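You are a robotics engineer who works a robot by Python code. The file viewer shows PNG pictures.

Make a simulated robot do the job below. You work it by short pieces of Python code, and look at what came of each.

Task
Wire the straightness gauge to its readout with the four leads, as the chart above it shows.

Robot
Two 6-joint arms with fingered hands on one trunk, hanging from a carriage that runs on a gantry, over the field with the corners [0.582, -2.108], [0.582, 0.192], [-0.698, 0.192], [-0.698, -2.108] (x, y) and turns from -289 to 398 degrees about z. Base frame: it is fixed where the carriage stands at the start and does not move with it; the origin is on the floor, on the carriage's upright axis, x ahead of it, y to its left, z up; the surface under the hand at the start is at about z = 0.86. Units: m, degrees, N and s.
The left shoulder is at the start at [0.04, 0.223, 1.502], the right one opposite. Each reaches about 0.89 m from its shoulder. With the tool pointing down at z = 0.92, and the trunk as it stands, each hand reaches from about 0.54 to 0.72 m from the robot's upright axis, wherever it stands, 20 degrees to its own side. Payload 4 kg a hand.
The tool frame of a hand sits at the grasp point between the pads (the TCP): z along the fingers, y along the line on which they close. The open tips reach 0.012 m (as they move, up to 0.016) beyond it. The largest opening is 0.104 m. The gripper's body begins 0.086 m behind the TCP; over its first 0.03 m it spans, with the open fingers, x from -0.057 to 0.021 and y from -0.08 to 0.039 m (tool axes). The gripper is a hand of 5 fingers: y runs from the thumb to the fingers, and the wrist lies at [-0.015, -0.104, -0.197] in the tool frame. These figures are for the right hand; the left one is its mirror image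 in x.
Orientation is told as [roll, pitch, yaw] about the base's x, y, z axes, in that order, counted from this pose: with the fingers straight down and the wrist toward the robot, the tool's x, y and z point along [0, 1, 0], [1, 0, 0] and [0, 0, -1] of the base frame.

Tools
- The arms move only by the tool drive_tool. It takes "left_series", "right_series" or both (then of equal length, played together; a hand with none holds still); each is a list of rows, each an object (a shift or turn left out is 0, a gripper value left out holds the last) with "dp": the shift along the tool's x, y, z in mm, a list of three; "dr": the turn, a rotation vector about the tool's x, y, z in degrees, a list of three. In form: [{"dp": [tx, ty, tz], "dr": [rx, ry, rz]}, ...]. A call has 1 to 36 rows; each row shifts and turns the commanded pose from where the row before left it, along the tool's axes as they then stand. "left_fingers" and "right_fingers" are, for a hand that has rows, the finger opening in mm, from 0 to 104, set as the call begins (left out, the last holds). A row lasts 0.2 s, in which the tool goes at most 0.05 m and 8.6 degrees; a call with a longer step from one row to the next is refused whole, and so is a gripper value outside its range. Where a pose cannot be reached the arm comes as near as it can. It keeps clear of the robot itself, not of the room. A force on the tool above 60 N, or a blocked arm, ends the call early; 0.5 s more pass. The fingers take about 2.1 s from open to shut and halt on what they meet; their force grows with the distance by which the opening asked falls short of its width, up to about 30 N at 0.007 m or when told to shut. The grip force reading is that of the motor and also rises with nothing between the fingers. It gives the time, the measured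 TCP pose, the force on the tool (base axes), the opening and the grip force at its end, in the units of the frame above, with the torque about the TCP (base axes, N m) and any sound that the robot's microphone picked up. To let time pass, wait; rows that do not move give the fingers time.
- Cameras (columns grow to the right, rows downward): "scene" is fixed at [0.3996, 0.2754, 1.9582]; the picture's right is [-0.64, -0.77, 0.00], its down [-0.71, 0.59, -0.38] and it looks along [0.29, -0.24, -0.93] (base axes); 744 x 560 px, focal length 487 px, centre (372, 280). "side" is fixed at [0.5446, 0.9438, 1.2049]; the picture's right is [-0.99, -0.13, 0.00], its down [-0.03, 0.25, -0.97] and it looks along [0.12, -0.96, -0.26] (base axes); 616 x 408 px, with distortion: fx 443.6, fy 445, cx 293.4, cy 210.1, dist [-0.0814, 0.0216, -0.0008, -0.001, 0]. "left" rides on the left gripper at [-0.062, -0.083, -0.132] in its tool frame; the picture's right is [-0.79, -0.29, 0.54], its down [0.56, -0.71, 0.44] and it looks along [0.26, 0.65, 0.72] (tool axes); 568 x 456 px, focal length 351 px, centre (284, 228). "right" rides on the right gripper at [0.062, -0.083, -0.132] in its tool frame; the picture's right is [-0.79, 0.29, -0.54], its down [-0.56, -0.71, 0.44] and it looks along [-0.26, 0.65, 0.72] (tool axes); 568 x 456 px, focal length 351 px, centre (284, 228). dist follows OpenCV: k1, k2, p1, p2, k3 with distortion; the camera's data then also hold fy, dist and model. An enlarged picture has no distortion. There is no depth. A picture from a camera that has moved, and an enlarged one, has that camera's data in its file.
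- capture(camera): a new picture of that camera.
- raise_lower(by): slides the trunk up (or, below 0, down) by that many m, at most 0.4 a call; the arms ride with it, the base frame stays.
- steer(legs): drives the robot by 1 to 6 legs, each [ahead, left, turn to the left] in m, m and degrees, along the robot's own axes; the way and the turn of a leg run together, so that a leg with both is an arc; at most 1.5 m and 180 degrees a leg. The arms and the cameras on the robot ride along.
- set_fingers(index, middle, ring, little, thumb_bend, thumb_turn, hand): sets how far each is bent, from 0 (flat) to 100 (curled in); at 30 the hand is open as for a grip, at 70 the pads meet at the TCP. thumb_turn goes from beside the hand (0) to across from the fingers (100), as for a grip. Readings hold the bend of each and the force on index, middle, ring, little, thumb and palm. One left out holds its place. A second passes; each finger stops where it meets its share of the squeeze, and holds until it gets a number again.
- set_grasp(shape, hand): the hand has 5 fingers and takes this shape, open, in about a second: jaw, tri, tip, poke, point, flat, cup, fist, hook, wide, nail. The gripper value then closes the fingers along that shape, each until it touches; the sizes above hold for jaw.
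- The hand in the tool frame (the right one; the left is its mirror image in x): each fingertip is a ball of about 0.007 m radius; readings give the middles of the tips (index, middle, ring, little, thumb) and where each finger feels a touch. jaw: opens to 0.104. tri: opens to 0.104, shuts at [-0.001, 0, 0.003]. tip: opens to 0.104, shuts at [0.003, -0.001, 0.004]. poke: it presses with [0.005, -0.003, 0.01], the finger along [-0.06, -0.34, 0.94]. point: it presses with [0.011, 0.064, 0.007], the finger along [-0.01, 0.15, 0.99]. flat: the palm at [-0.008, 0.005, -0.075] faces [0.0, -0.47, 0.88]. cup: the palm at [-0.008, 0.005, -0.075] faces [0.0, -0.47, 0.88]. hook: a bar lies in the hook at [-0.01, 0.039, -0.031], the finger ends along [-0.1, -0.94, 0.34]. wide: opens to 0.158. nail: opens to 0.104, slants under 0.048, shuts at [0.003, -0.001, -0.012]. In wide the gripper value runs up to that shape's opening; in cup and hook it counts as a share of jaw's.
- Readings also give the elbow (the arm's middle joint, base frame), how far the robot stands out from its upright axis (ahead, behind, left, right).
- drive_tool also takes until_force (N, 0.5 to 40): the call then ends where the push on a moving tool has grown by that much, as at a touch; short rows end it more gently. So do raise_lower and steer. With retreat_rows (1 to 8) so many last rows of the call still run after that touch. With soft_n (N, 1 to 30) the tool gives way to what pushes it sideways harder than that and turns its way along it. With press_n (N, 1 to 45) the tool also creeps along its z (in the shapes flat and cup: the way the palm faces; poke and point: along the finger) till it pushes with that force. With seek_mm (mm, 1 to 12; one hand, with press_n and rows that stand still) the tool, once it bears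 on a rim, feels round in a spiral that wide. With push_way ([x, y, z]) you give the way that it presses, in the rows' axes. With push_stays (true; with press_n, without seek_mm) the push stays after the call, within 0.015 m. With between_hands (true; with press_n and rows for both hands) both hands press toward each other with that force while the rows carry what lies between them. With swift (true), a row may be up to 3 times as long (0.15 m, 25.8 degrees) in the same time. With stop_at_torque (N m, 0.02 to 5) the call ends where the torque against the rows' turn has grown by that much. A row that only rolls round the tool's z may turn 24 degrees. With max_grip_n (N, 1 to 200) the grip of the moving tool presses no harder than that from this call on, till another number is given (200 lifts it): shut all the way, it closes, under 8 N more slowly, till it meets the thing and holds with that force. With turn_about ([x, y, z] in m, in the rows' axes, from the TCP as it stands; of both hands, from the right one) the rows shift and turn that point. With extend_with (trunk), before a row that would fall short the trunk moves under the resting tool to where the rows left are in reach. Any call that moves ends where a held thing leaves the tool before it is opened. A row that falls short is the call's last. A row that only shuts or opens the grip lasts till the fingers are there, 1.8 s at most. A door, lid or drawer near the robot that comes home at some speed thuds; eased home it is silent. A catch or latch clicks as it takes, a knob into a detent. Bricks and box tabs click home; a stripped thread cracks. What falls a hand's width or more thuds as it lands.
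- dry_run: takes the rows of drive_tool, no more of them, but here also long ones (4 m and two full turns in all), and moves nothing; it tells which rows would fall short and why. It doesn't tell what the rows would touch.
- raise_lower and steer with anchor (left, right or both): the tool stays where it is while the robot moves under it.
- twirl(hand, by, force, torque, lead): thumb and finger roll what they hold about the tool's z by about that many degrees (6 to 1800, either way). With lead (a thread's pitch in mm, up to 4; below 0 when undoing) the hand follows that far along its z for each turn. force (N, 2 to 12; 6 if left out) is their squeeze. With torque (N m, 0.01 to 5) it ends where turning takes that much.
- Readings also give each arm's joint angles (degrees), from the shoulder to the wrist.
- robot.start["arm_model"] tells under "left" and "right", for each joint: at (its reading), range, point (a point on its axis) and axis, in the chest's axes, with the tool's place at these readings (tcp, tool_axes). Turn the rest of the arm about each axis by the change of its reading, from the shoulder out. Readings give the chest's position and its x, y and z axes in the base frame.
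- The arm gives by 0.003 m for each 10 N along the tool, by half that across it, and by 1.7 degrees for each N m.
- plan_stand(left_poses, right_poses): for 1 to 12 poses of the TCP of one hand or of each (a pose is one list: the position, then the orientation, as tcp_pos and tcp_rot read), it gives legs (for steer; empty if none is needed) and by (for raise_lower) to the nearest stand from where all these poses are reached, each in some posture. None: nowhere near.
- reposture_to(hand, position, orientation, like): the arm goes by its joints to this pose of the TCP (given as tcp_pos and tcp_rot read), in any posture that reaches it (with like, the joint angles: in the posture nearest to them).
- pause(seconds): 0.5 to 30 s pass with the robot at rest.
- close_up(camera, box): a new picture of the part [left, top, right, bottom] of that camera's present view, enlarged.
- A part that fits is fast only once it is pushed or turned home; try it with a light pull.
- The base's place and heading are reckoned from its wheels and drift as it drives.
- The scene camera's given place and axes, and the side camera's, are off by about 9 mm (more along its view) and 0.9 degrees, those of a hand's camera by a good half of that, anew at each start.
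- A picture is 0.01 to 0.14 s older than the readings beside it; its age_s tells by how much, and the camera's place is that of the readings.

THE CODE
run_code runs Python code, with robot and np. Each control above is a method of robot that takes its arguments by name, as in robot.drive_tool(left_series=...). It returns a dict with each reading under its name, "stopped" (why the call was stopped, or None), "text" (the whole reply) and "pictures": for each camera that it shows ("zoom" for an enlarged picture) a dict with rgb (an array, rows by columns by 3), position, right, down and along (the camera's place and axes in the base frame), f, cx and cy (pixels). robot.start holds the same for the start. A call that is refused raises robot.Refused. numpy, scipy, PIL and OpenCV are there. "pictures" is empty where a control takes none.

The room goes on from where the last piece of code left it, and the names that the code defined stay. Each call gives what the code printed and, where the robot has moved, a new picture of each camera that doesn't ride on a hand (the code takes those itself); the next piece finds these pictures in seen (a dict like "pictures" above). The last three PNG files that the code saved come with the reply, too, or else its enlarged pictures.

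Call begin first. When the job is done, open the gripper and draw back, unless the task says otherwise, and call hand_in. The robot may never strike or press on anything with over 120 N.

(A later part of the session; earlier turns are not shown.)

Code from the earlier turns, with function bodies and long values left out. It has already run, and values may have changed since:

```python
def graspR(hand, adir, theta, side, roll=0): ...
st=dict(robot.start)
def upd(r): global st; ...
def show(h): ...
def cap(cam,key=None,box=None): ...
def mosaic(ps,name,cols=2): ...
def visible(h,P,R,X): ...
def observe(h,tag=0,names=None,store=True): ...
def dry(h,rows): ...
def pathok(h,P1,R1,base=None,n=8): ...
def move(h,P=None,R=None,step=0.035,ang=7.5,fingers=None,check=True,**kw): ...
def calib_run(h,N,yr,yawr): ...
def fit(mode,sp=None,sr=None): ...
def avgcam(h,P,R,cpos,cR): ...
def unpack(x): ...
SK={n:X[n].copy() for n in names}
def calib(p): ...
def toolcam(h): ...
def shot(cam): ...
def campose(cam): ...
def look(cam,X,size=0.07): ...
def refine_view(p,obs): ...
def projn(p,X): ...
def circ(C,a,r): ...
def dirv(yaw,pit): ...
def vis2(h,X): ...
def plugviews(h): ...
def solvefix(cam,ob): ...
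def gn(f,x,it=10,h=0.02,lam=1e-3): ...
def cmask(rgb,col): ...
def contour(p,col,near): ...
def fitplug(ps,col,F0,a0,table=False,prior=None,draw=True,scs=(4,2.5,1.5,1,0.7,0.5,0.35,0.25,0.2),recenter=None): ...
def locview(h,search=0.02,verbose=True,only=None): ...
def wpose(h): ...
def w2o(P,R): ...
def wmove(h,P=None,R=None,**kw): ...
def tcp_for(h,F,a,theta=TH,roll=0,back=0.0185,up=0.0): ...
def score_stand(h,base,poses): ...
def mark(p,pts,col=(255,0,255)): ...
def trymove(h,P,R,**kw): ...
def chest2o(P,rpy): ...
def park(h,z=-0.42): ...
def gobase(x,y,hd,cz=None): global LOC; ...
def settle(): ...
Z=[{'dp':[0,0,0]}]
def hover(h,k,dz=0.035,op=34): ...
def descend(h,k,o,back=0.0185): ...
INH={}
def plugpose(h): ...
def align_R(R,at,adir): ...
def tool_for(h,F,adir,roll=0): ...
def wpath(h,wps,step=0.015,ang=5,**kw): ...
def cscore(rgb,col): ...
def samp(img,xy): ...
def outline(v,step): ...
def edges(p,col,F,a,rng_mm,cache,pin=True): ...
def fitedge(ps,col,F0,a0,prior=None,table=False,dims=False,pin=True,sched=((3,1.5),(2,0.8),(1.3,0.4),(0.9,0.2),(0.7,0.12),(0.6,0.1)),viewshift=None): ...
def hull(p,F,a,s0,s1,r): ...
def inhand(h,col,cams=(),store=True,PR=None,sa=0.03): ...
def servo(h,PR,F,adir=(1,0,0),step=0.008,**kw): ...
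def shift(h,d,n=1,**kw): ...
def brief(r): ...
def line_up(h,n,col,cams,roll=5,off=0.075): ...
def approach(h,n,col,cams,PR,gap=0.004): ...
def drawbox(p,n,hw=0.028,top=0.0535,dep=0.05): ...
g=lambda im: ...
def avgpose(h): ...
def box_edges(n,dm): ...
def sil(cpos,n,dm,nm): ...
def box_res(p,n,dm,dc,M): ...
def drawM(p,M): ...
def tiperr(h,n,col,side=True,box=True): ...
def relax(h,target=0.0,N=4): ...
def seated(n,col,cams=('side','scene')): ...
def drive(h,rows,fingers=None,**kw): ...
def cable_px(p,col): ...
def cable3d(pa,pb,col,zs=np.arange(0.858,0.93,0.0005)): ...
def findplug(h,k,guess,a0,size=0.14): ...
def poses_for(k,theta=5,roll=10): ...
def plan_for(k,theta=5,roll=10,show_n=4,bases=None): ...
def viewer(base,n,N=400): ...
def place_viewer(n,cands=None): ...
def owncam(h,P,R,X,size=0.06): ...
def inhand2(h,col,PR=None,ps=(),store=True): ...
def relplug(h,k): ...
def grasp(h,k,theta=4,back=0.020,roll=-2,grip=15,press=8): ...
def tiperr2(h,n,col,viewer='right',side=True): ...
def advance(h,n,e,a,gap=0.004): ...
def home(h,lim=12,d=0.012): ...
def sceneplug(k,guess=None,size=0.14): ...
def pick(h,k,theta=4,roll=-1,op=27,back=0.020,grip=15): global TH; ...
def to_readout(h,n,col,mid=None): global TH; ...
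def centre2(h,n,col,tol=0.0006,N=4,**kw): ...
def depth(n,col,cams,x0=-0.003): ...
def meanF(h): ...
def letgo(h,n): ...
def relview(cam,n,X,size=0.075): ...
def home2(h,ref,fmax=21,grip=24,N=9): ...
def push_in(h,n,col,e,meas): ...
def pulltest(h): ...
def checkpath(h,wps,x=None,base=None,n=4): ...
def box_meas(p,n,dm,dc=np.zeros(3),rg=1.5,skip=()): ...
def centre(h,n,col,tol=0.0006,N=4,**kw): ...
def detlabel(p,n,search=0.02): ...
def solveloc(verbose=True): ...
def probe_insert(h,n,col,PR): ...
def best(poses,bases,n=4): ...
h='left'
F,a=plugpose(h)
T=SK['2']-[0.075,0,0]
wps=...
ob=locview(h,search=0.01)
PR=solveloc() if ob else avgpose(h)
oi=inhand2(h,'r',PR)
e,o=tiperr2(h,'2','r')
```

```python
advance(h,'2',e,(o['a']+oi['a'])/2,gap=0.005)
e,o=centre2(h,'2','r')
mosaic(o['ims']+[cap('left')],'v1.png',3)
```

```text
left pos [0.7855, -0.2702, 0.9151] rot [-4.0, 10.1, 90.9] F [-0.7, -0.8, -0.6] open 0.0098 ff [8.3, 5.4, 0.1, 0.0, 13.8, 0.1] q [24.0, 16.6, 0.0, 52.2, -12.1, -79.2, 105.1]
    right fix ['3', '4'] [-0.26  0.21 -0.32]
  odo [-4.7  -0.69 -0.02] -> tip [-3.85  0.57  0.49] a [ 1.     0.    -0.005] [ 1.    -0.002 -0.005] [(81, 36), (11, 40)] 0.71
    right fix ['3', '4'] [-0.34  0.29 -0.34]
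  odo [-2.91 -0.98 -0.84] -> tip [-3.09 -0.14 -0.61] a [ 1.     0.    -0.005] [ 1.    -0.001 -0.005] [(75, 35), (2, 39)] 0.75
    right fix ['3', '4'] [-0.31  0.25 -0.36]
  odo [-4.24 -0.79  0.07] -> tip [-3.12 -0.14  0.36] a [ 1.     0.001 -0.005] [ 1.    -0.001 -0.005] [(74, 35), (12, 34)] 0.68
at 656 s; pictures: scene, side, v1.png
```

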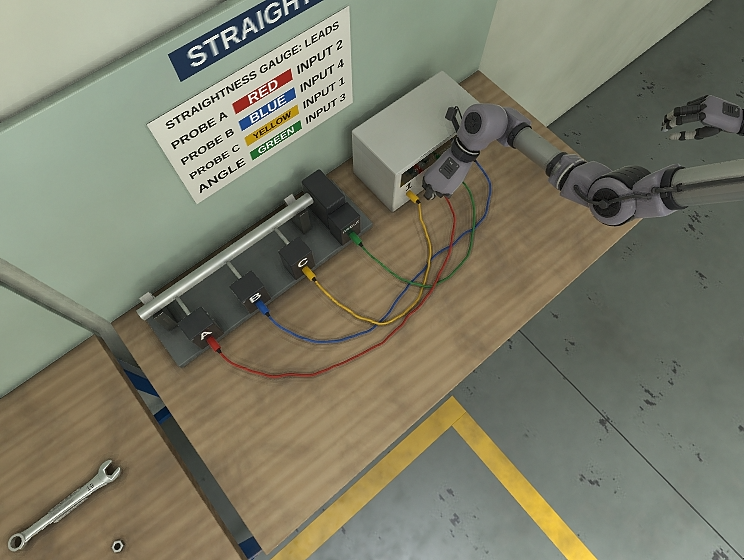

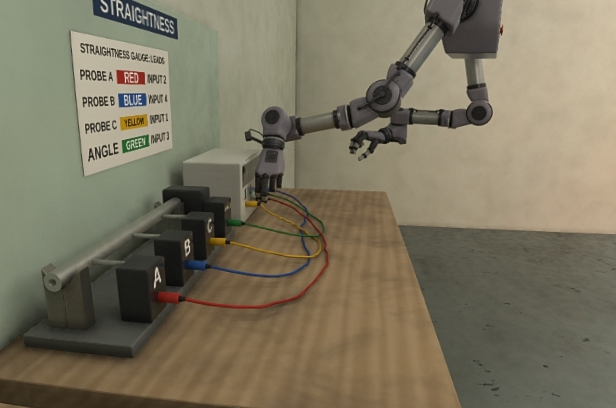

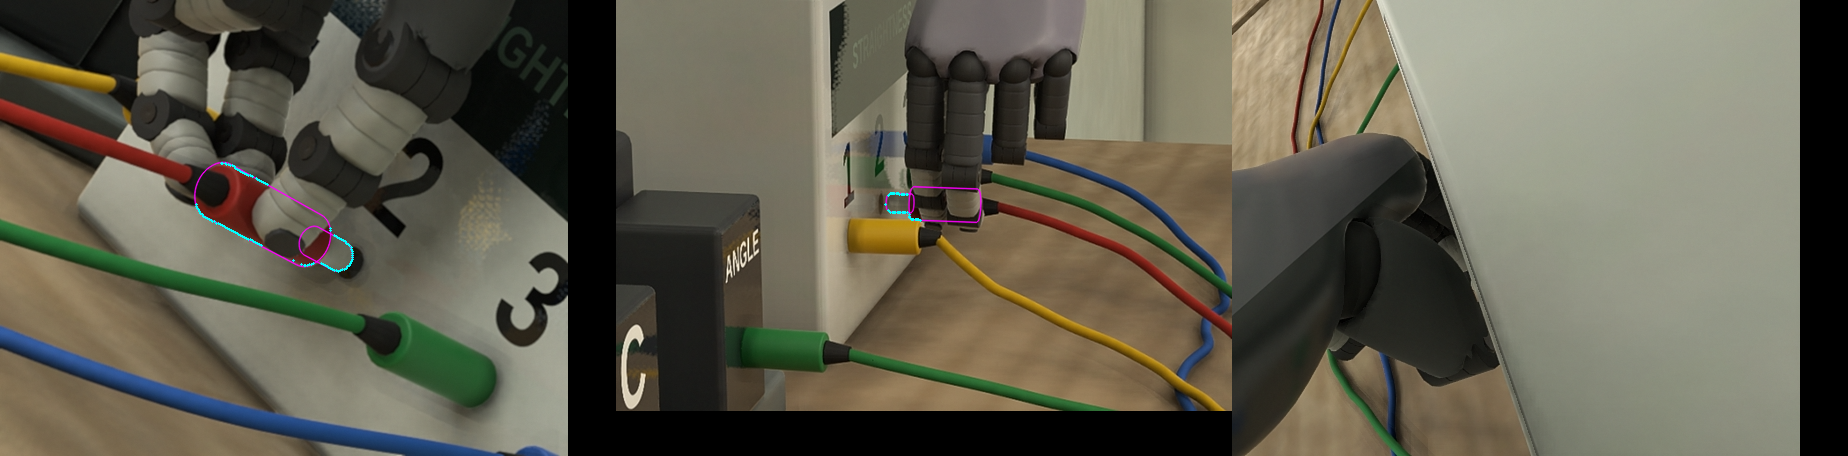

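```python
ok=push_in(h,'2','r',e,lambda:tiperr2(h,'2','r')); print('snapped',ok); show(h)
o=depth('2','r',('right','side'),x0=-0.001)
mosaic(o['ims'],'v1.png',2)
```

```text
left pos [0.7921, -0.2703, 0.9154] rot [-3.9, 10.1, 91.0] F [-2.3, 0.0, -1.0] open 0.0096 ff [7.7, 5.6, 0.0, 0.1, 13.2, 0.0] q [26.0, 16.5, 0.0, 49.0, -12.6, -78.1, 104.9]
    right fix ['3', '4'] [-0.36  0.3  -0.37]
  odo [ 1.97 -0.64  0.38] -> tip [ 2.53 -0.    0.47] a [ 1.     0.001 -0.011] [ 1.    -0.    -0.007] [(82, 32), (10, 38)] 0.66
left pos [0.7969, -0.2705, 0.9161] rot [-3.7, 10.1, 91.1] F [-4.2, 1.3, -0.1] open 0.0096 ff [7.8, 5.9, 0.1, 0.0, 13.7, 0.1] q [27.4, 16.4, 0.0, 46.9, -12.8, -77.3, 104.8]
    right fix ['3', '4'] [-0.02 -0.09 -0.64]
  odo [ 6.1  -0.44  0.04] -> tip [6.04 0.34 0.33] a [ 1.     0.002 -0.006] [ 1.     0.001 -0.01 ] [(83, 21), (6, 33)] 0.59
   0 [-9.4, 0.3, -0.3] [0.01, 0.0, -0.02] [12.2  0.9  0.8] 22.5
   1 [-11.3, 0.4, -0.1] [-0.05, 0.04, -0.03] [12.7  2.   0. ] 23.3
!! heard: snap
   2 [-10.1, 0.5, -0.3] [0.01, 0.03, 0.01] [17.4  0.1  0.1] 22.2
snapped True
left pos [0.8039, -0.2709, 0.9145] rot [-3.6, 10.1, 91.1] F [-10.1, 0.5, -0.3] open 0.0073 ff [13.4, 9.3, 0.0, 0.0, 22.2, 0.0] q [29.6, 16.3, 0.0, 43.5, -13.3, -76.2, 104.7]
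    right fix ['3', '4'] [ 0.32 -0.45 -0.65]
  depth 2 [0.34 0.3  0.65] [ 1.    -0.007  0.002] [(84, 0), (10, 0)] 0.52
  depth 2 [0.36 0.3  0.64] [ 1.    -0.007  0.001] [(84, 0), (11, 0)] 0.49
  depth 2 [0.36 0.32 0.65] [ 1.    -0.008  0.002] [(83, 0), (10, 0)] 0.53
at 664 s; pictures: scene, side, v1.png
```

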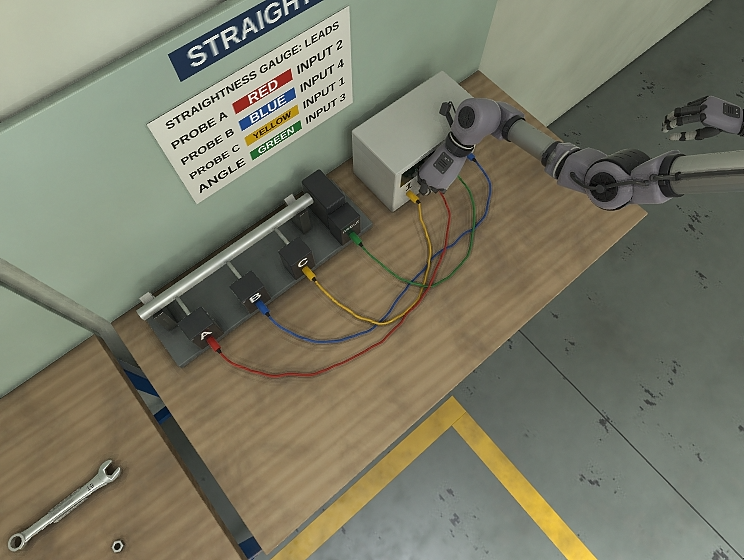

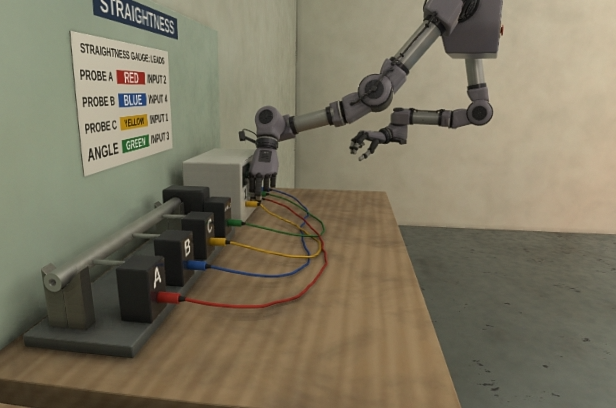

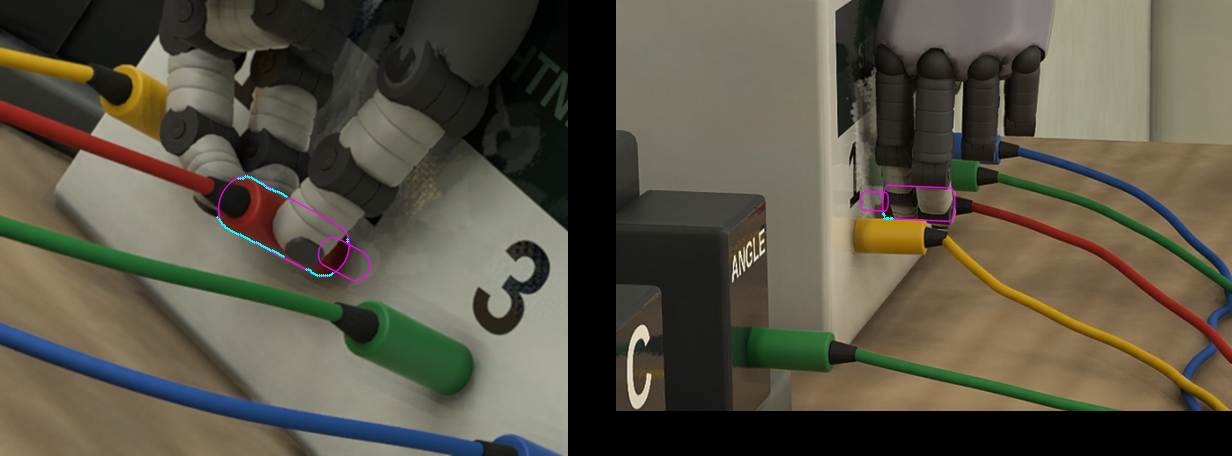

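```python
pulltest(h); letgo(h,'2'); show(h)
o=depth('2','r',('right','side'),x0=-0.001)
mosaic(o['ims'],'v1.png',2)
```

```text
pull [ 2.6405  0.5378 -2.23  ] [0.8008, -0.2718, 0.9166]
left pos [0.8003, -0.2715, 0.9136] rot [-4.2, 10.2, 90.8] F [0.7, -0.5, 0.4] open 0.0268 ff [0.2, 0.1, 0.1, 0.1, 0.0, 0.0] q [28.1, 16.3, 0.0, 45.6, -13.1, -76.3, 105.0]
left pos [0.7552, -0.2735, 0.9956] rot [-4.3, 10.1, 90.8] F [-0.7, 0.0, -0.5] open 0.0267 ff [0.0, 0.0, 0.0, 0.1, 0.0, 0.0] q [15.5, 20.0, 0.0, 79.1, -7.9, -97.7, 102.8]
    right fix ['2'] [-0.49  0.35 -0.41]
  depth 2 [ 0.18  0.02 -0.02] [1.    0.011 0.009] [(132, 0), (88, 0)] 0.56
  depth 2 [ 0.17  0.03 -0.03] [1.    0.011 0.009] [(132, 0), (90, 0)] 0.57
  depth 2 [ 0.18  0.   -0.02] [1.    0.01  0.009] [(132, 0), (90, 0)] 0.56
at 674 s; pictures: scene, side, v1.png
```

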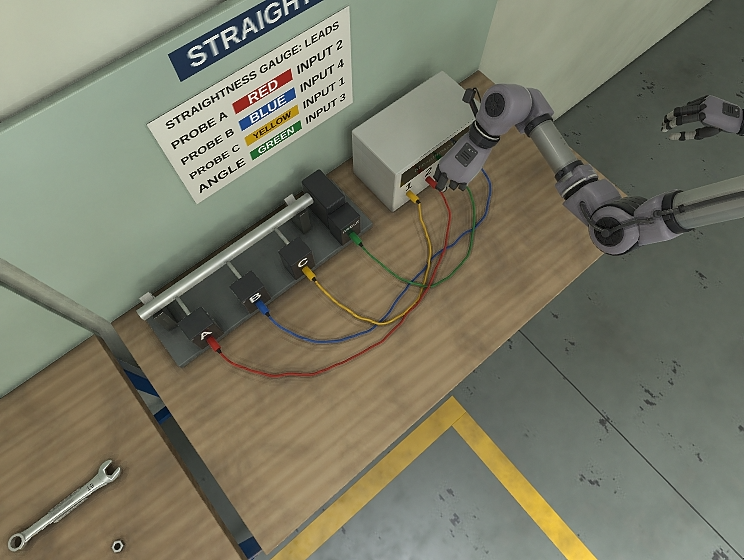

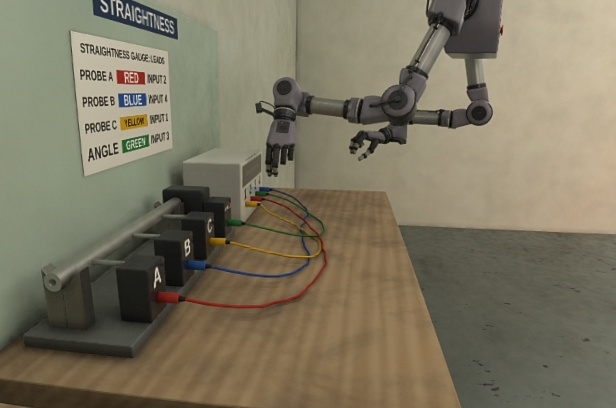

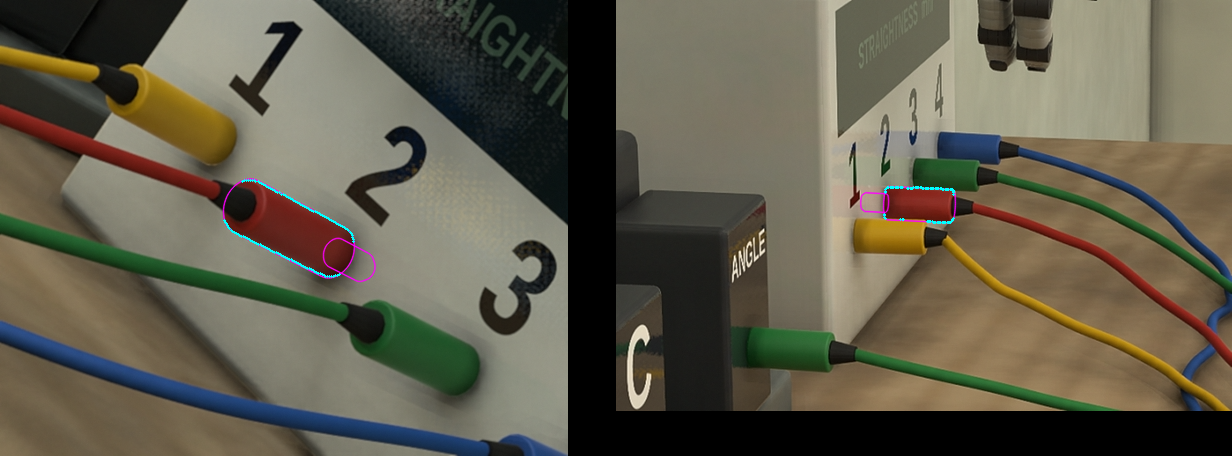

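```python
wps=[([0.70,-0.32,1.02],graspR(h,[0.8,-0.6,0],2,1,-6)),([0.64,-0.40,1.05],graspR(h,[0.3,-0.9,0],2,1,0))]
print(checkpath(h,[wpose(h)]+wps))
wpath(h,wps); settle(); show(h)
ims=[]
for n,c in [('A','r'),('B','b'),('C','y'),('G','g'),('1','y'),('2','r'),('3','g'),('4','b')]:
    try:
        o=depth(n,c,('side',),x0=-0.002); ims.append(o['ims'][0])
    except Exception as ex: print(n,'err',ex)
mosaic(ims,'v1.png',4)
mosaic([look('side',[0.98,0.05,1.17],0.5),look('scene',[0.72,0.0,0.9],0.9)],'v2.png',2)
```

```text
[ 0.755 -0.274  0.996] [ 16.  20.  79.  -8. -98. 103.] 17.4
   [ 0.7  -0.32  1.02] [  1.  17. 103. -11. -92.  71.] 23.1
   [ 0.64 -0.4   1.05] [-11.   6. 123. -15. -81.  37.] 21.1
15.864113967467421
left pos [0.641, -0.3982, 1.0499] rot [-1.6, -0.1, 18.4] F [-0.9, 0.0, 0.3] open 0.0267 ff [0.0, 0.1, 0.1, 0.1, 0.0, 0.0] q [-11.7, 6.4, 0.0, 123.1, -14.9, -80.7, 37.4]
  depth A [ 0.1   0.01 -0.16] [1.    0.001 0.006] [(115, 0)] 0.79
  depth A [ 0.08  0.   -0.15] [ 1.    -0.     0.006] [(115, 0)] 0.81
  depth A [ 0.08  0.01 -0.15] [1.    0.001 0.006] [(116, 0)] 0.8
  depth B [ 0.27  0.01 -0.07] [ 1.    -0.002  0.005] [(116, 0)] 0.9
  depth B [ 0.3   0.01 -0.07] [ 1.    -0.002  0.005] [(116, 0)] 0.91
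  depth B [ 0.28  0.01 -0.07] [ 1.    -0.001  0.005] [(116, 0)] 0.88
  depth C [ 0.19 -0.11  0.17] [ 1.     0.005 -0.007] [(119, 0)] 0.68
  depth C [ 0.19 -0.1   0.17] [ 1.     0.004 -0.007] [(119, 0)] 0.76
  depth C [ 0.18 -0.11  0.17] [ 1.     0.004 -0.007] [(119, 0)] 0.73
  depth G [ 0.28  0.02 -0.16] [ 1.    -0.003  0.011] [(115, 0)] 0.48
  depth G [ 0.29  0.03 -0.16] [ 1.    -0.002  0.011] [(115, 0)] 0.48
  depth G [ 0.28  0.02 -0.15] [ 1.    -0.003  0.011] [(115, 0)] 0.47
  depth 1 [ 0.   -0.02  0.06] [ 1.     0.007 -0.026] [(123, 0)] 0.67
  depth 1 [-0.01 -0.01  0.05] [ 1.     0.007 -0.027] [(123, 0)] 0.69
  depth 1 [ 0.02 -0.    0.01] [ 1.     0.008 -0.029] [(122, 0)] 0.69
  depth 2 [ 0.17  0.   -0.05] [ 1.    -0.     0.005] [(89, 0)] 0.58
  depth 2 [ 0.23  0.   -0.05] [ 1.    -0.     0.005] [(91, 0)] 0.56
  depth 2 [ 0.23  0.   -0.05] [ 1.    -0.001  0.005] [(90, 0)] 0.59
  depth 3 [-0.33 -0.01  0.04] [ 1.     0.001 -0.002] [(89, 0)] 0.61
  depth 3 [-0.33 -0.01  0.02] [ 1.     0.001 -0.003] [(89, 0)] 0.58
  depth 3 [-0.35 -0.   -0.  ] [ 1.     0.001 -0.004] [(89, 0)] 0.62
  depth 4 [ 0.4   0.05 -0.29] [ 1.    -0.001  0.013] [(79, 0)] 0.58
  depth 4 [ 0.45  0.04 -0.29] [ 1.    -0.001  0.013] [(80, 0)] 0.5
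  depth 4 [ 0.37  0.04 -0.28] [ 1.    -0.002  0.014] [(79, 0)] 0.52
at 678 s; pictures: scene, side, v2.png
```

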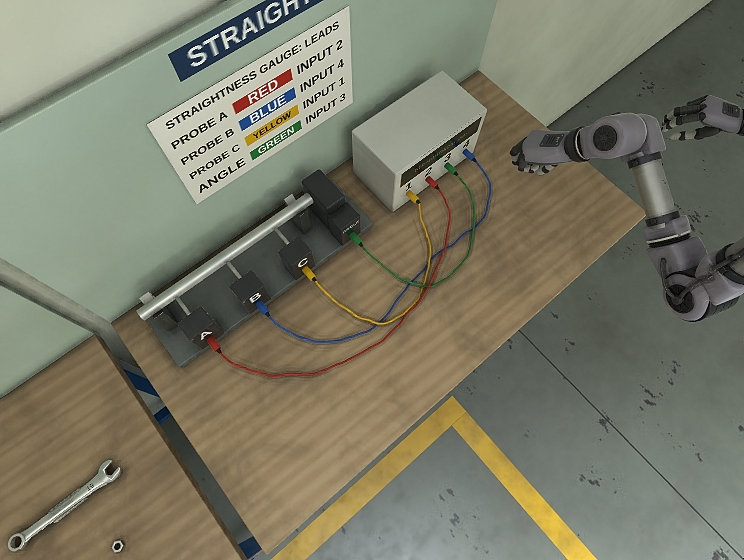

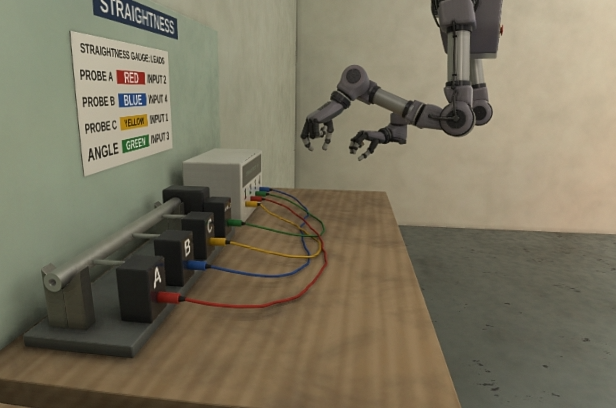

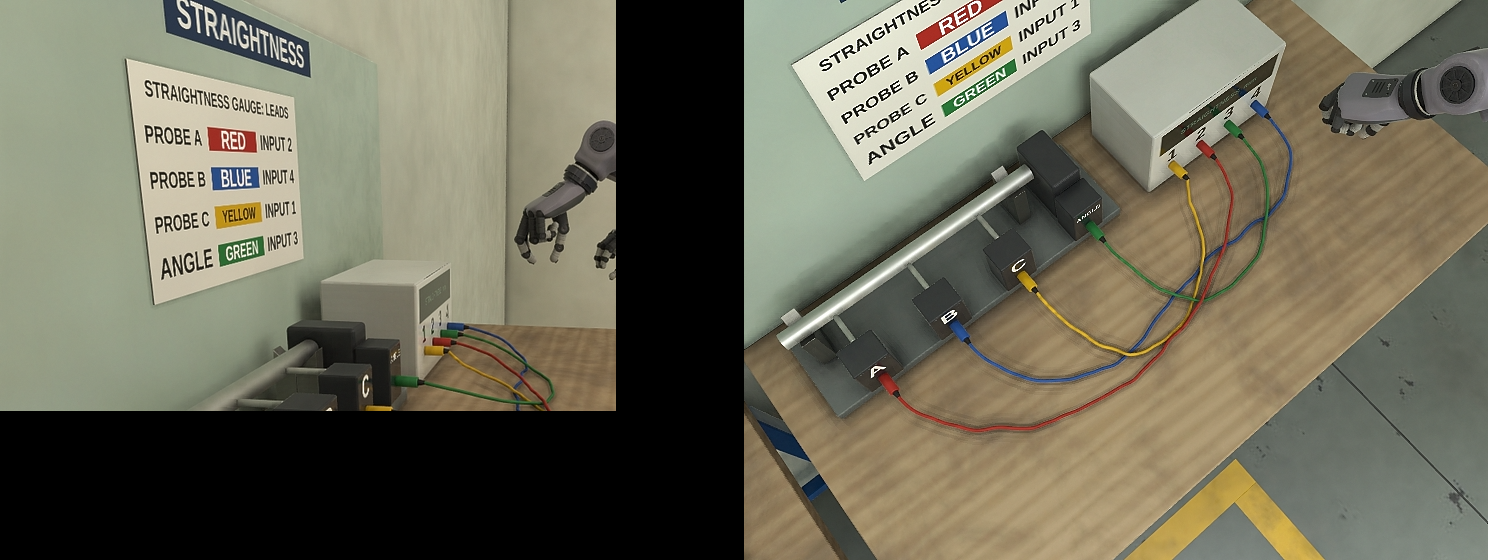

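```python
park('right'); park('left')
gobase(-0.12,-0.60,-17,1.55)
r=upd(robot.pause(seconds=5)); print([l for l in r['text'].split('\n') if 'heard' in l])
show('left'); show('right')
for n,c in [('A','r'),('B','b'),('C','y'),('G','g'),('1','y'),('2','r'),('3','g'),('4','b')]:
    import io,contextlib
    with contextlib.redirect_stdout(io.StringIO()):
        o=depth(n,c,('side',),x0=-0.002)
    print(n,c,((o['F']-SK[n])*1000).round(2))
from PIL import Image
a0=robot.start['pictures']['scene']['rgb']; a1=cap('scene')['rgb']
Image.fromarray(np.hstack([a0,a1]).astype(np.uint8)).save('v3.png')
```

```text
pos miss [ 0.0022 -0.0031  0.0018]
clock: 684.0
base [-0.1165, -0.6024, -17.1] [-0.1178, -0.6008, 1.548]
[]
left pos [0.4234, -0.474, 1.1324] rot [-0.2, -10.1, -16.9] F [0.0, 0.2, 0.7] open 0.0267 ff [0.0, 0.1, 0.0, 0.0, 0.1, 0.1] q [-3.5, 2.6, 0.0, 118.7, 1.8, -68.2, 1.6]
right pos [0.2607, -1.0103, 1.1325] rot [-0.1, -10.2, -17.1] F [-0.3, 0.2, 0.0] open 0.0288 ff [0.0, 0.0, 0.1, 0.0, 0.1, 0.0] q [-3.4, 2.4, 0.0, 118.3, 1.6, -67.6, 1.0]
A r [ 0.09  0.   -0.16]
B b [ 0.27  0.01 -0.07]
C y [ 0.18 -0.11  0.17]
G g [ 0.25  0.03 -0.19]
1 y [-0.06  0.    0.01]
2 r [ 0.22 -0.01 -0.04]
3 g [-0.37 -0.   -0.01]
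4 b [ 0.46  0.05 -0.3 ]
at 690 s; pictures: scene, side, v3.png
```

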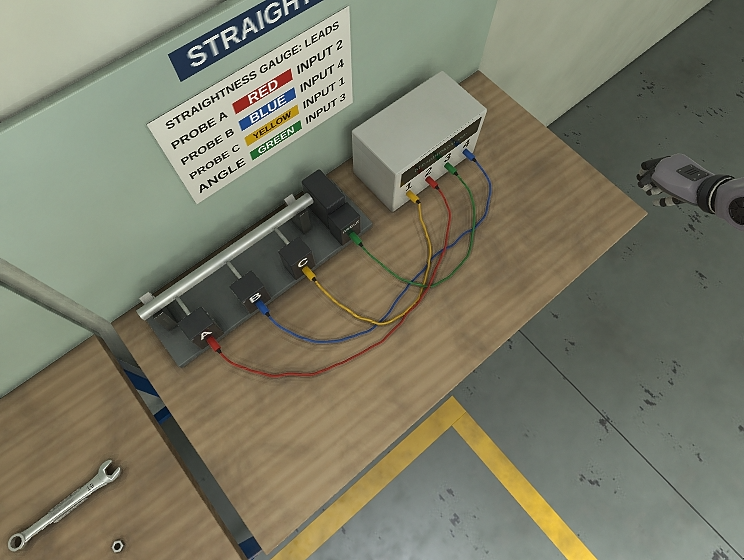

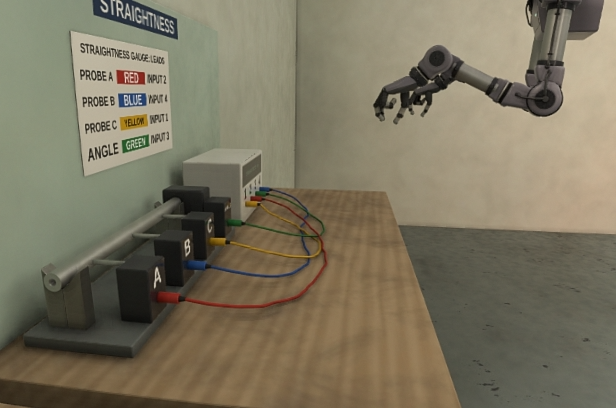

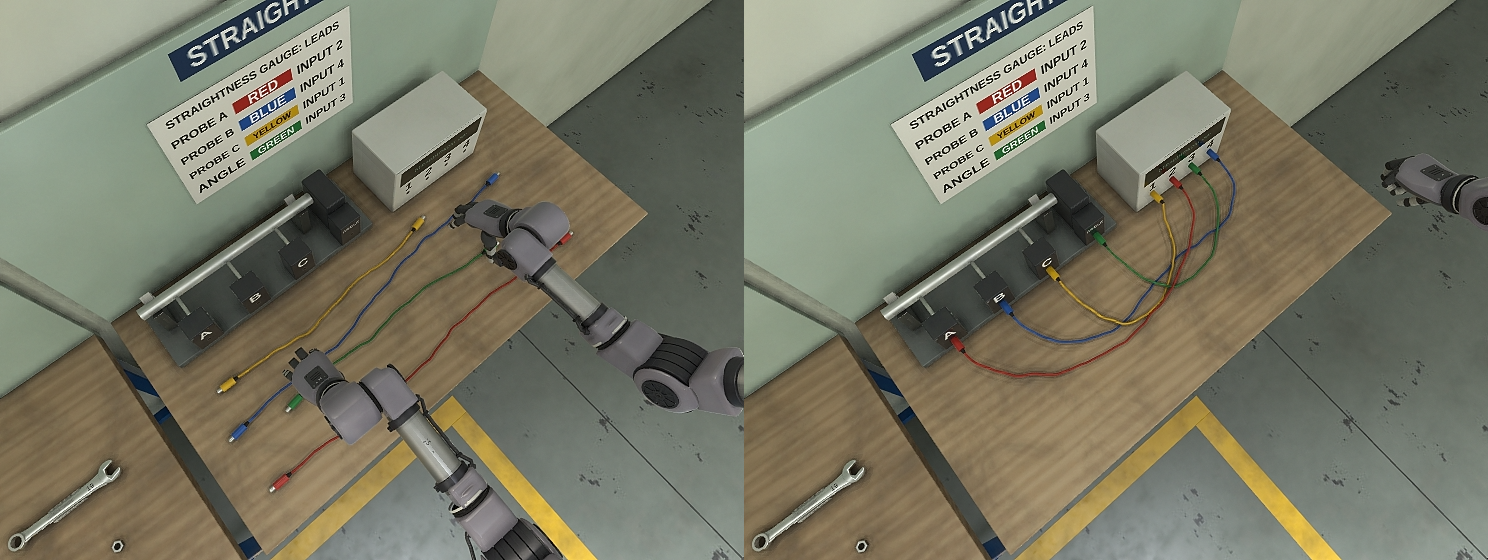

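```python
drive('left',Z*2,fingers=100); drive('right',Z*2,fingers=100); show('left'); show('right')
```

```text
left pos [0.4234, -0.474, 1.1324] rot [-0.2, -10.1, -16.9] F [-0.6, -0.1, 1.0] open 0.097 ff [0.1, 0.1, 0.1, 0.0, 0.0, 0.0] q [-3.5, 2.6, 0.0, 118.7, 1.8, -68.2, 1.6]
right pos [0.2607, -1.0103, 1.1325] rot [-0.1, -10.2, -17.1] F [-0.8, -0.3, -0.2] open 0.0978 ff [0.0, 0.0, 0.0, 0.0, 0.0, 0.0] q [-3.4, 2.4, 0.0, 118.3, 1.6, -67.6, 1.0]
at 694 s; pictures: scene, side
```

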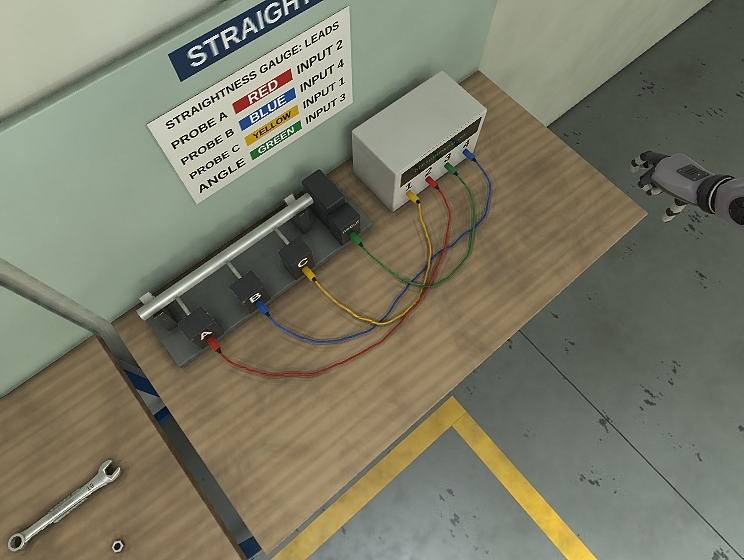

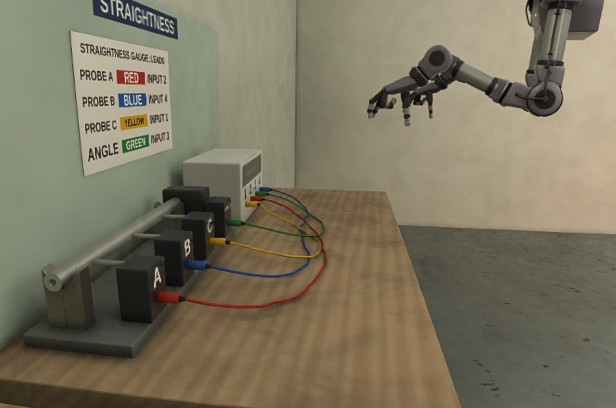

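Request:
hand_in()

```text
Handed in.
```

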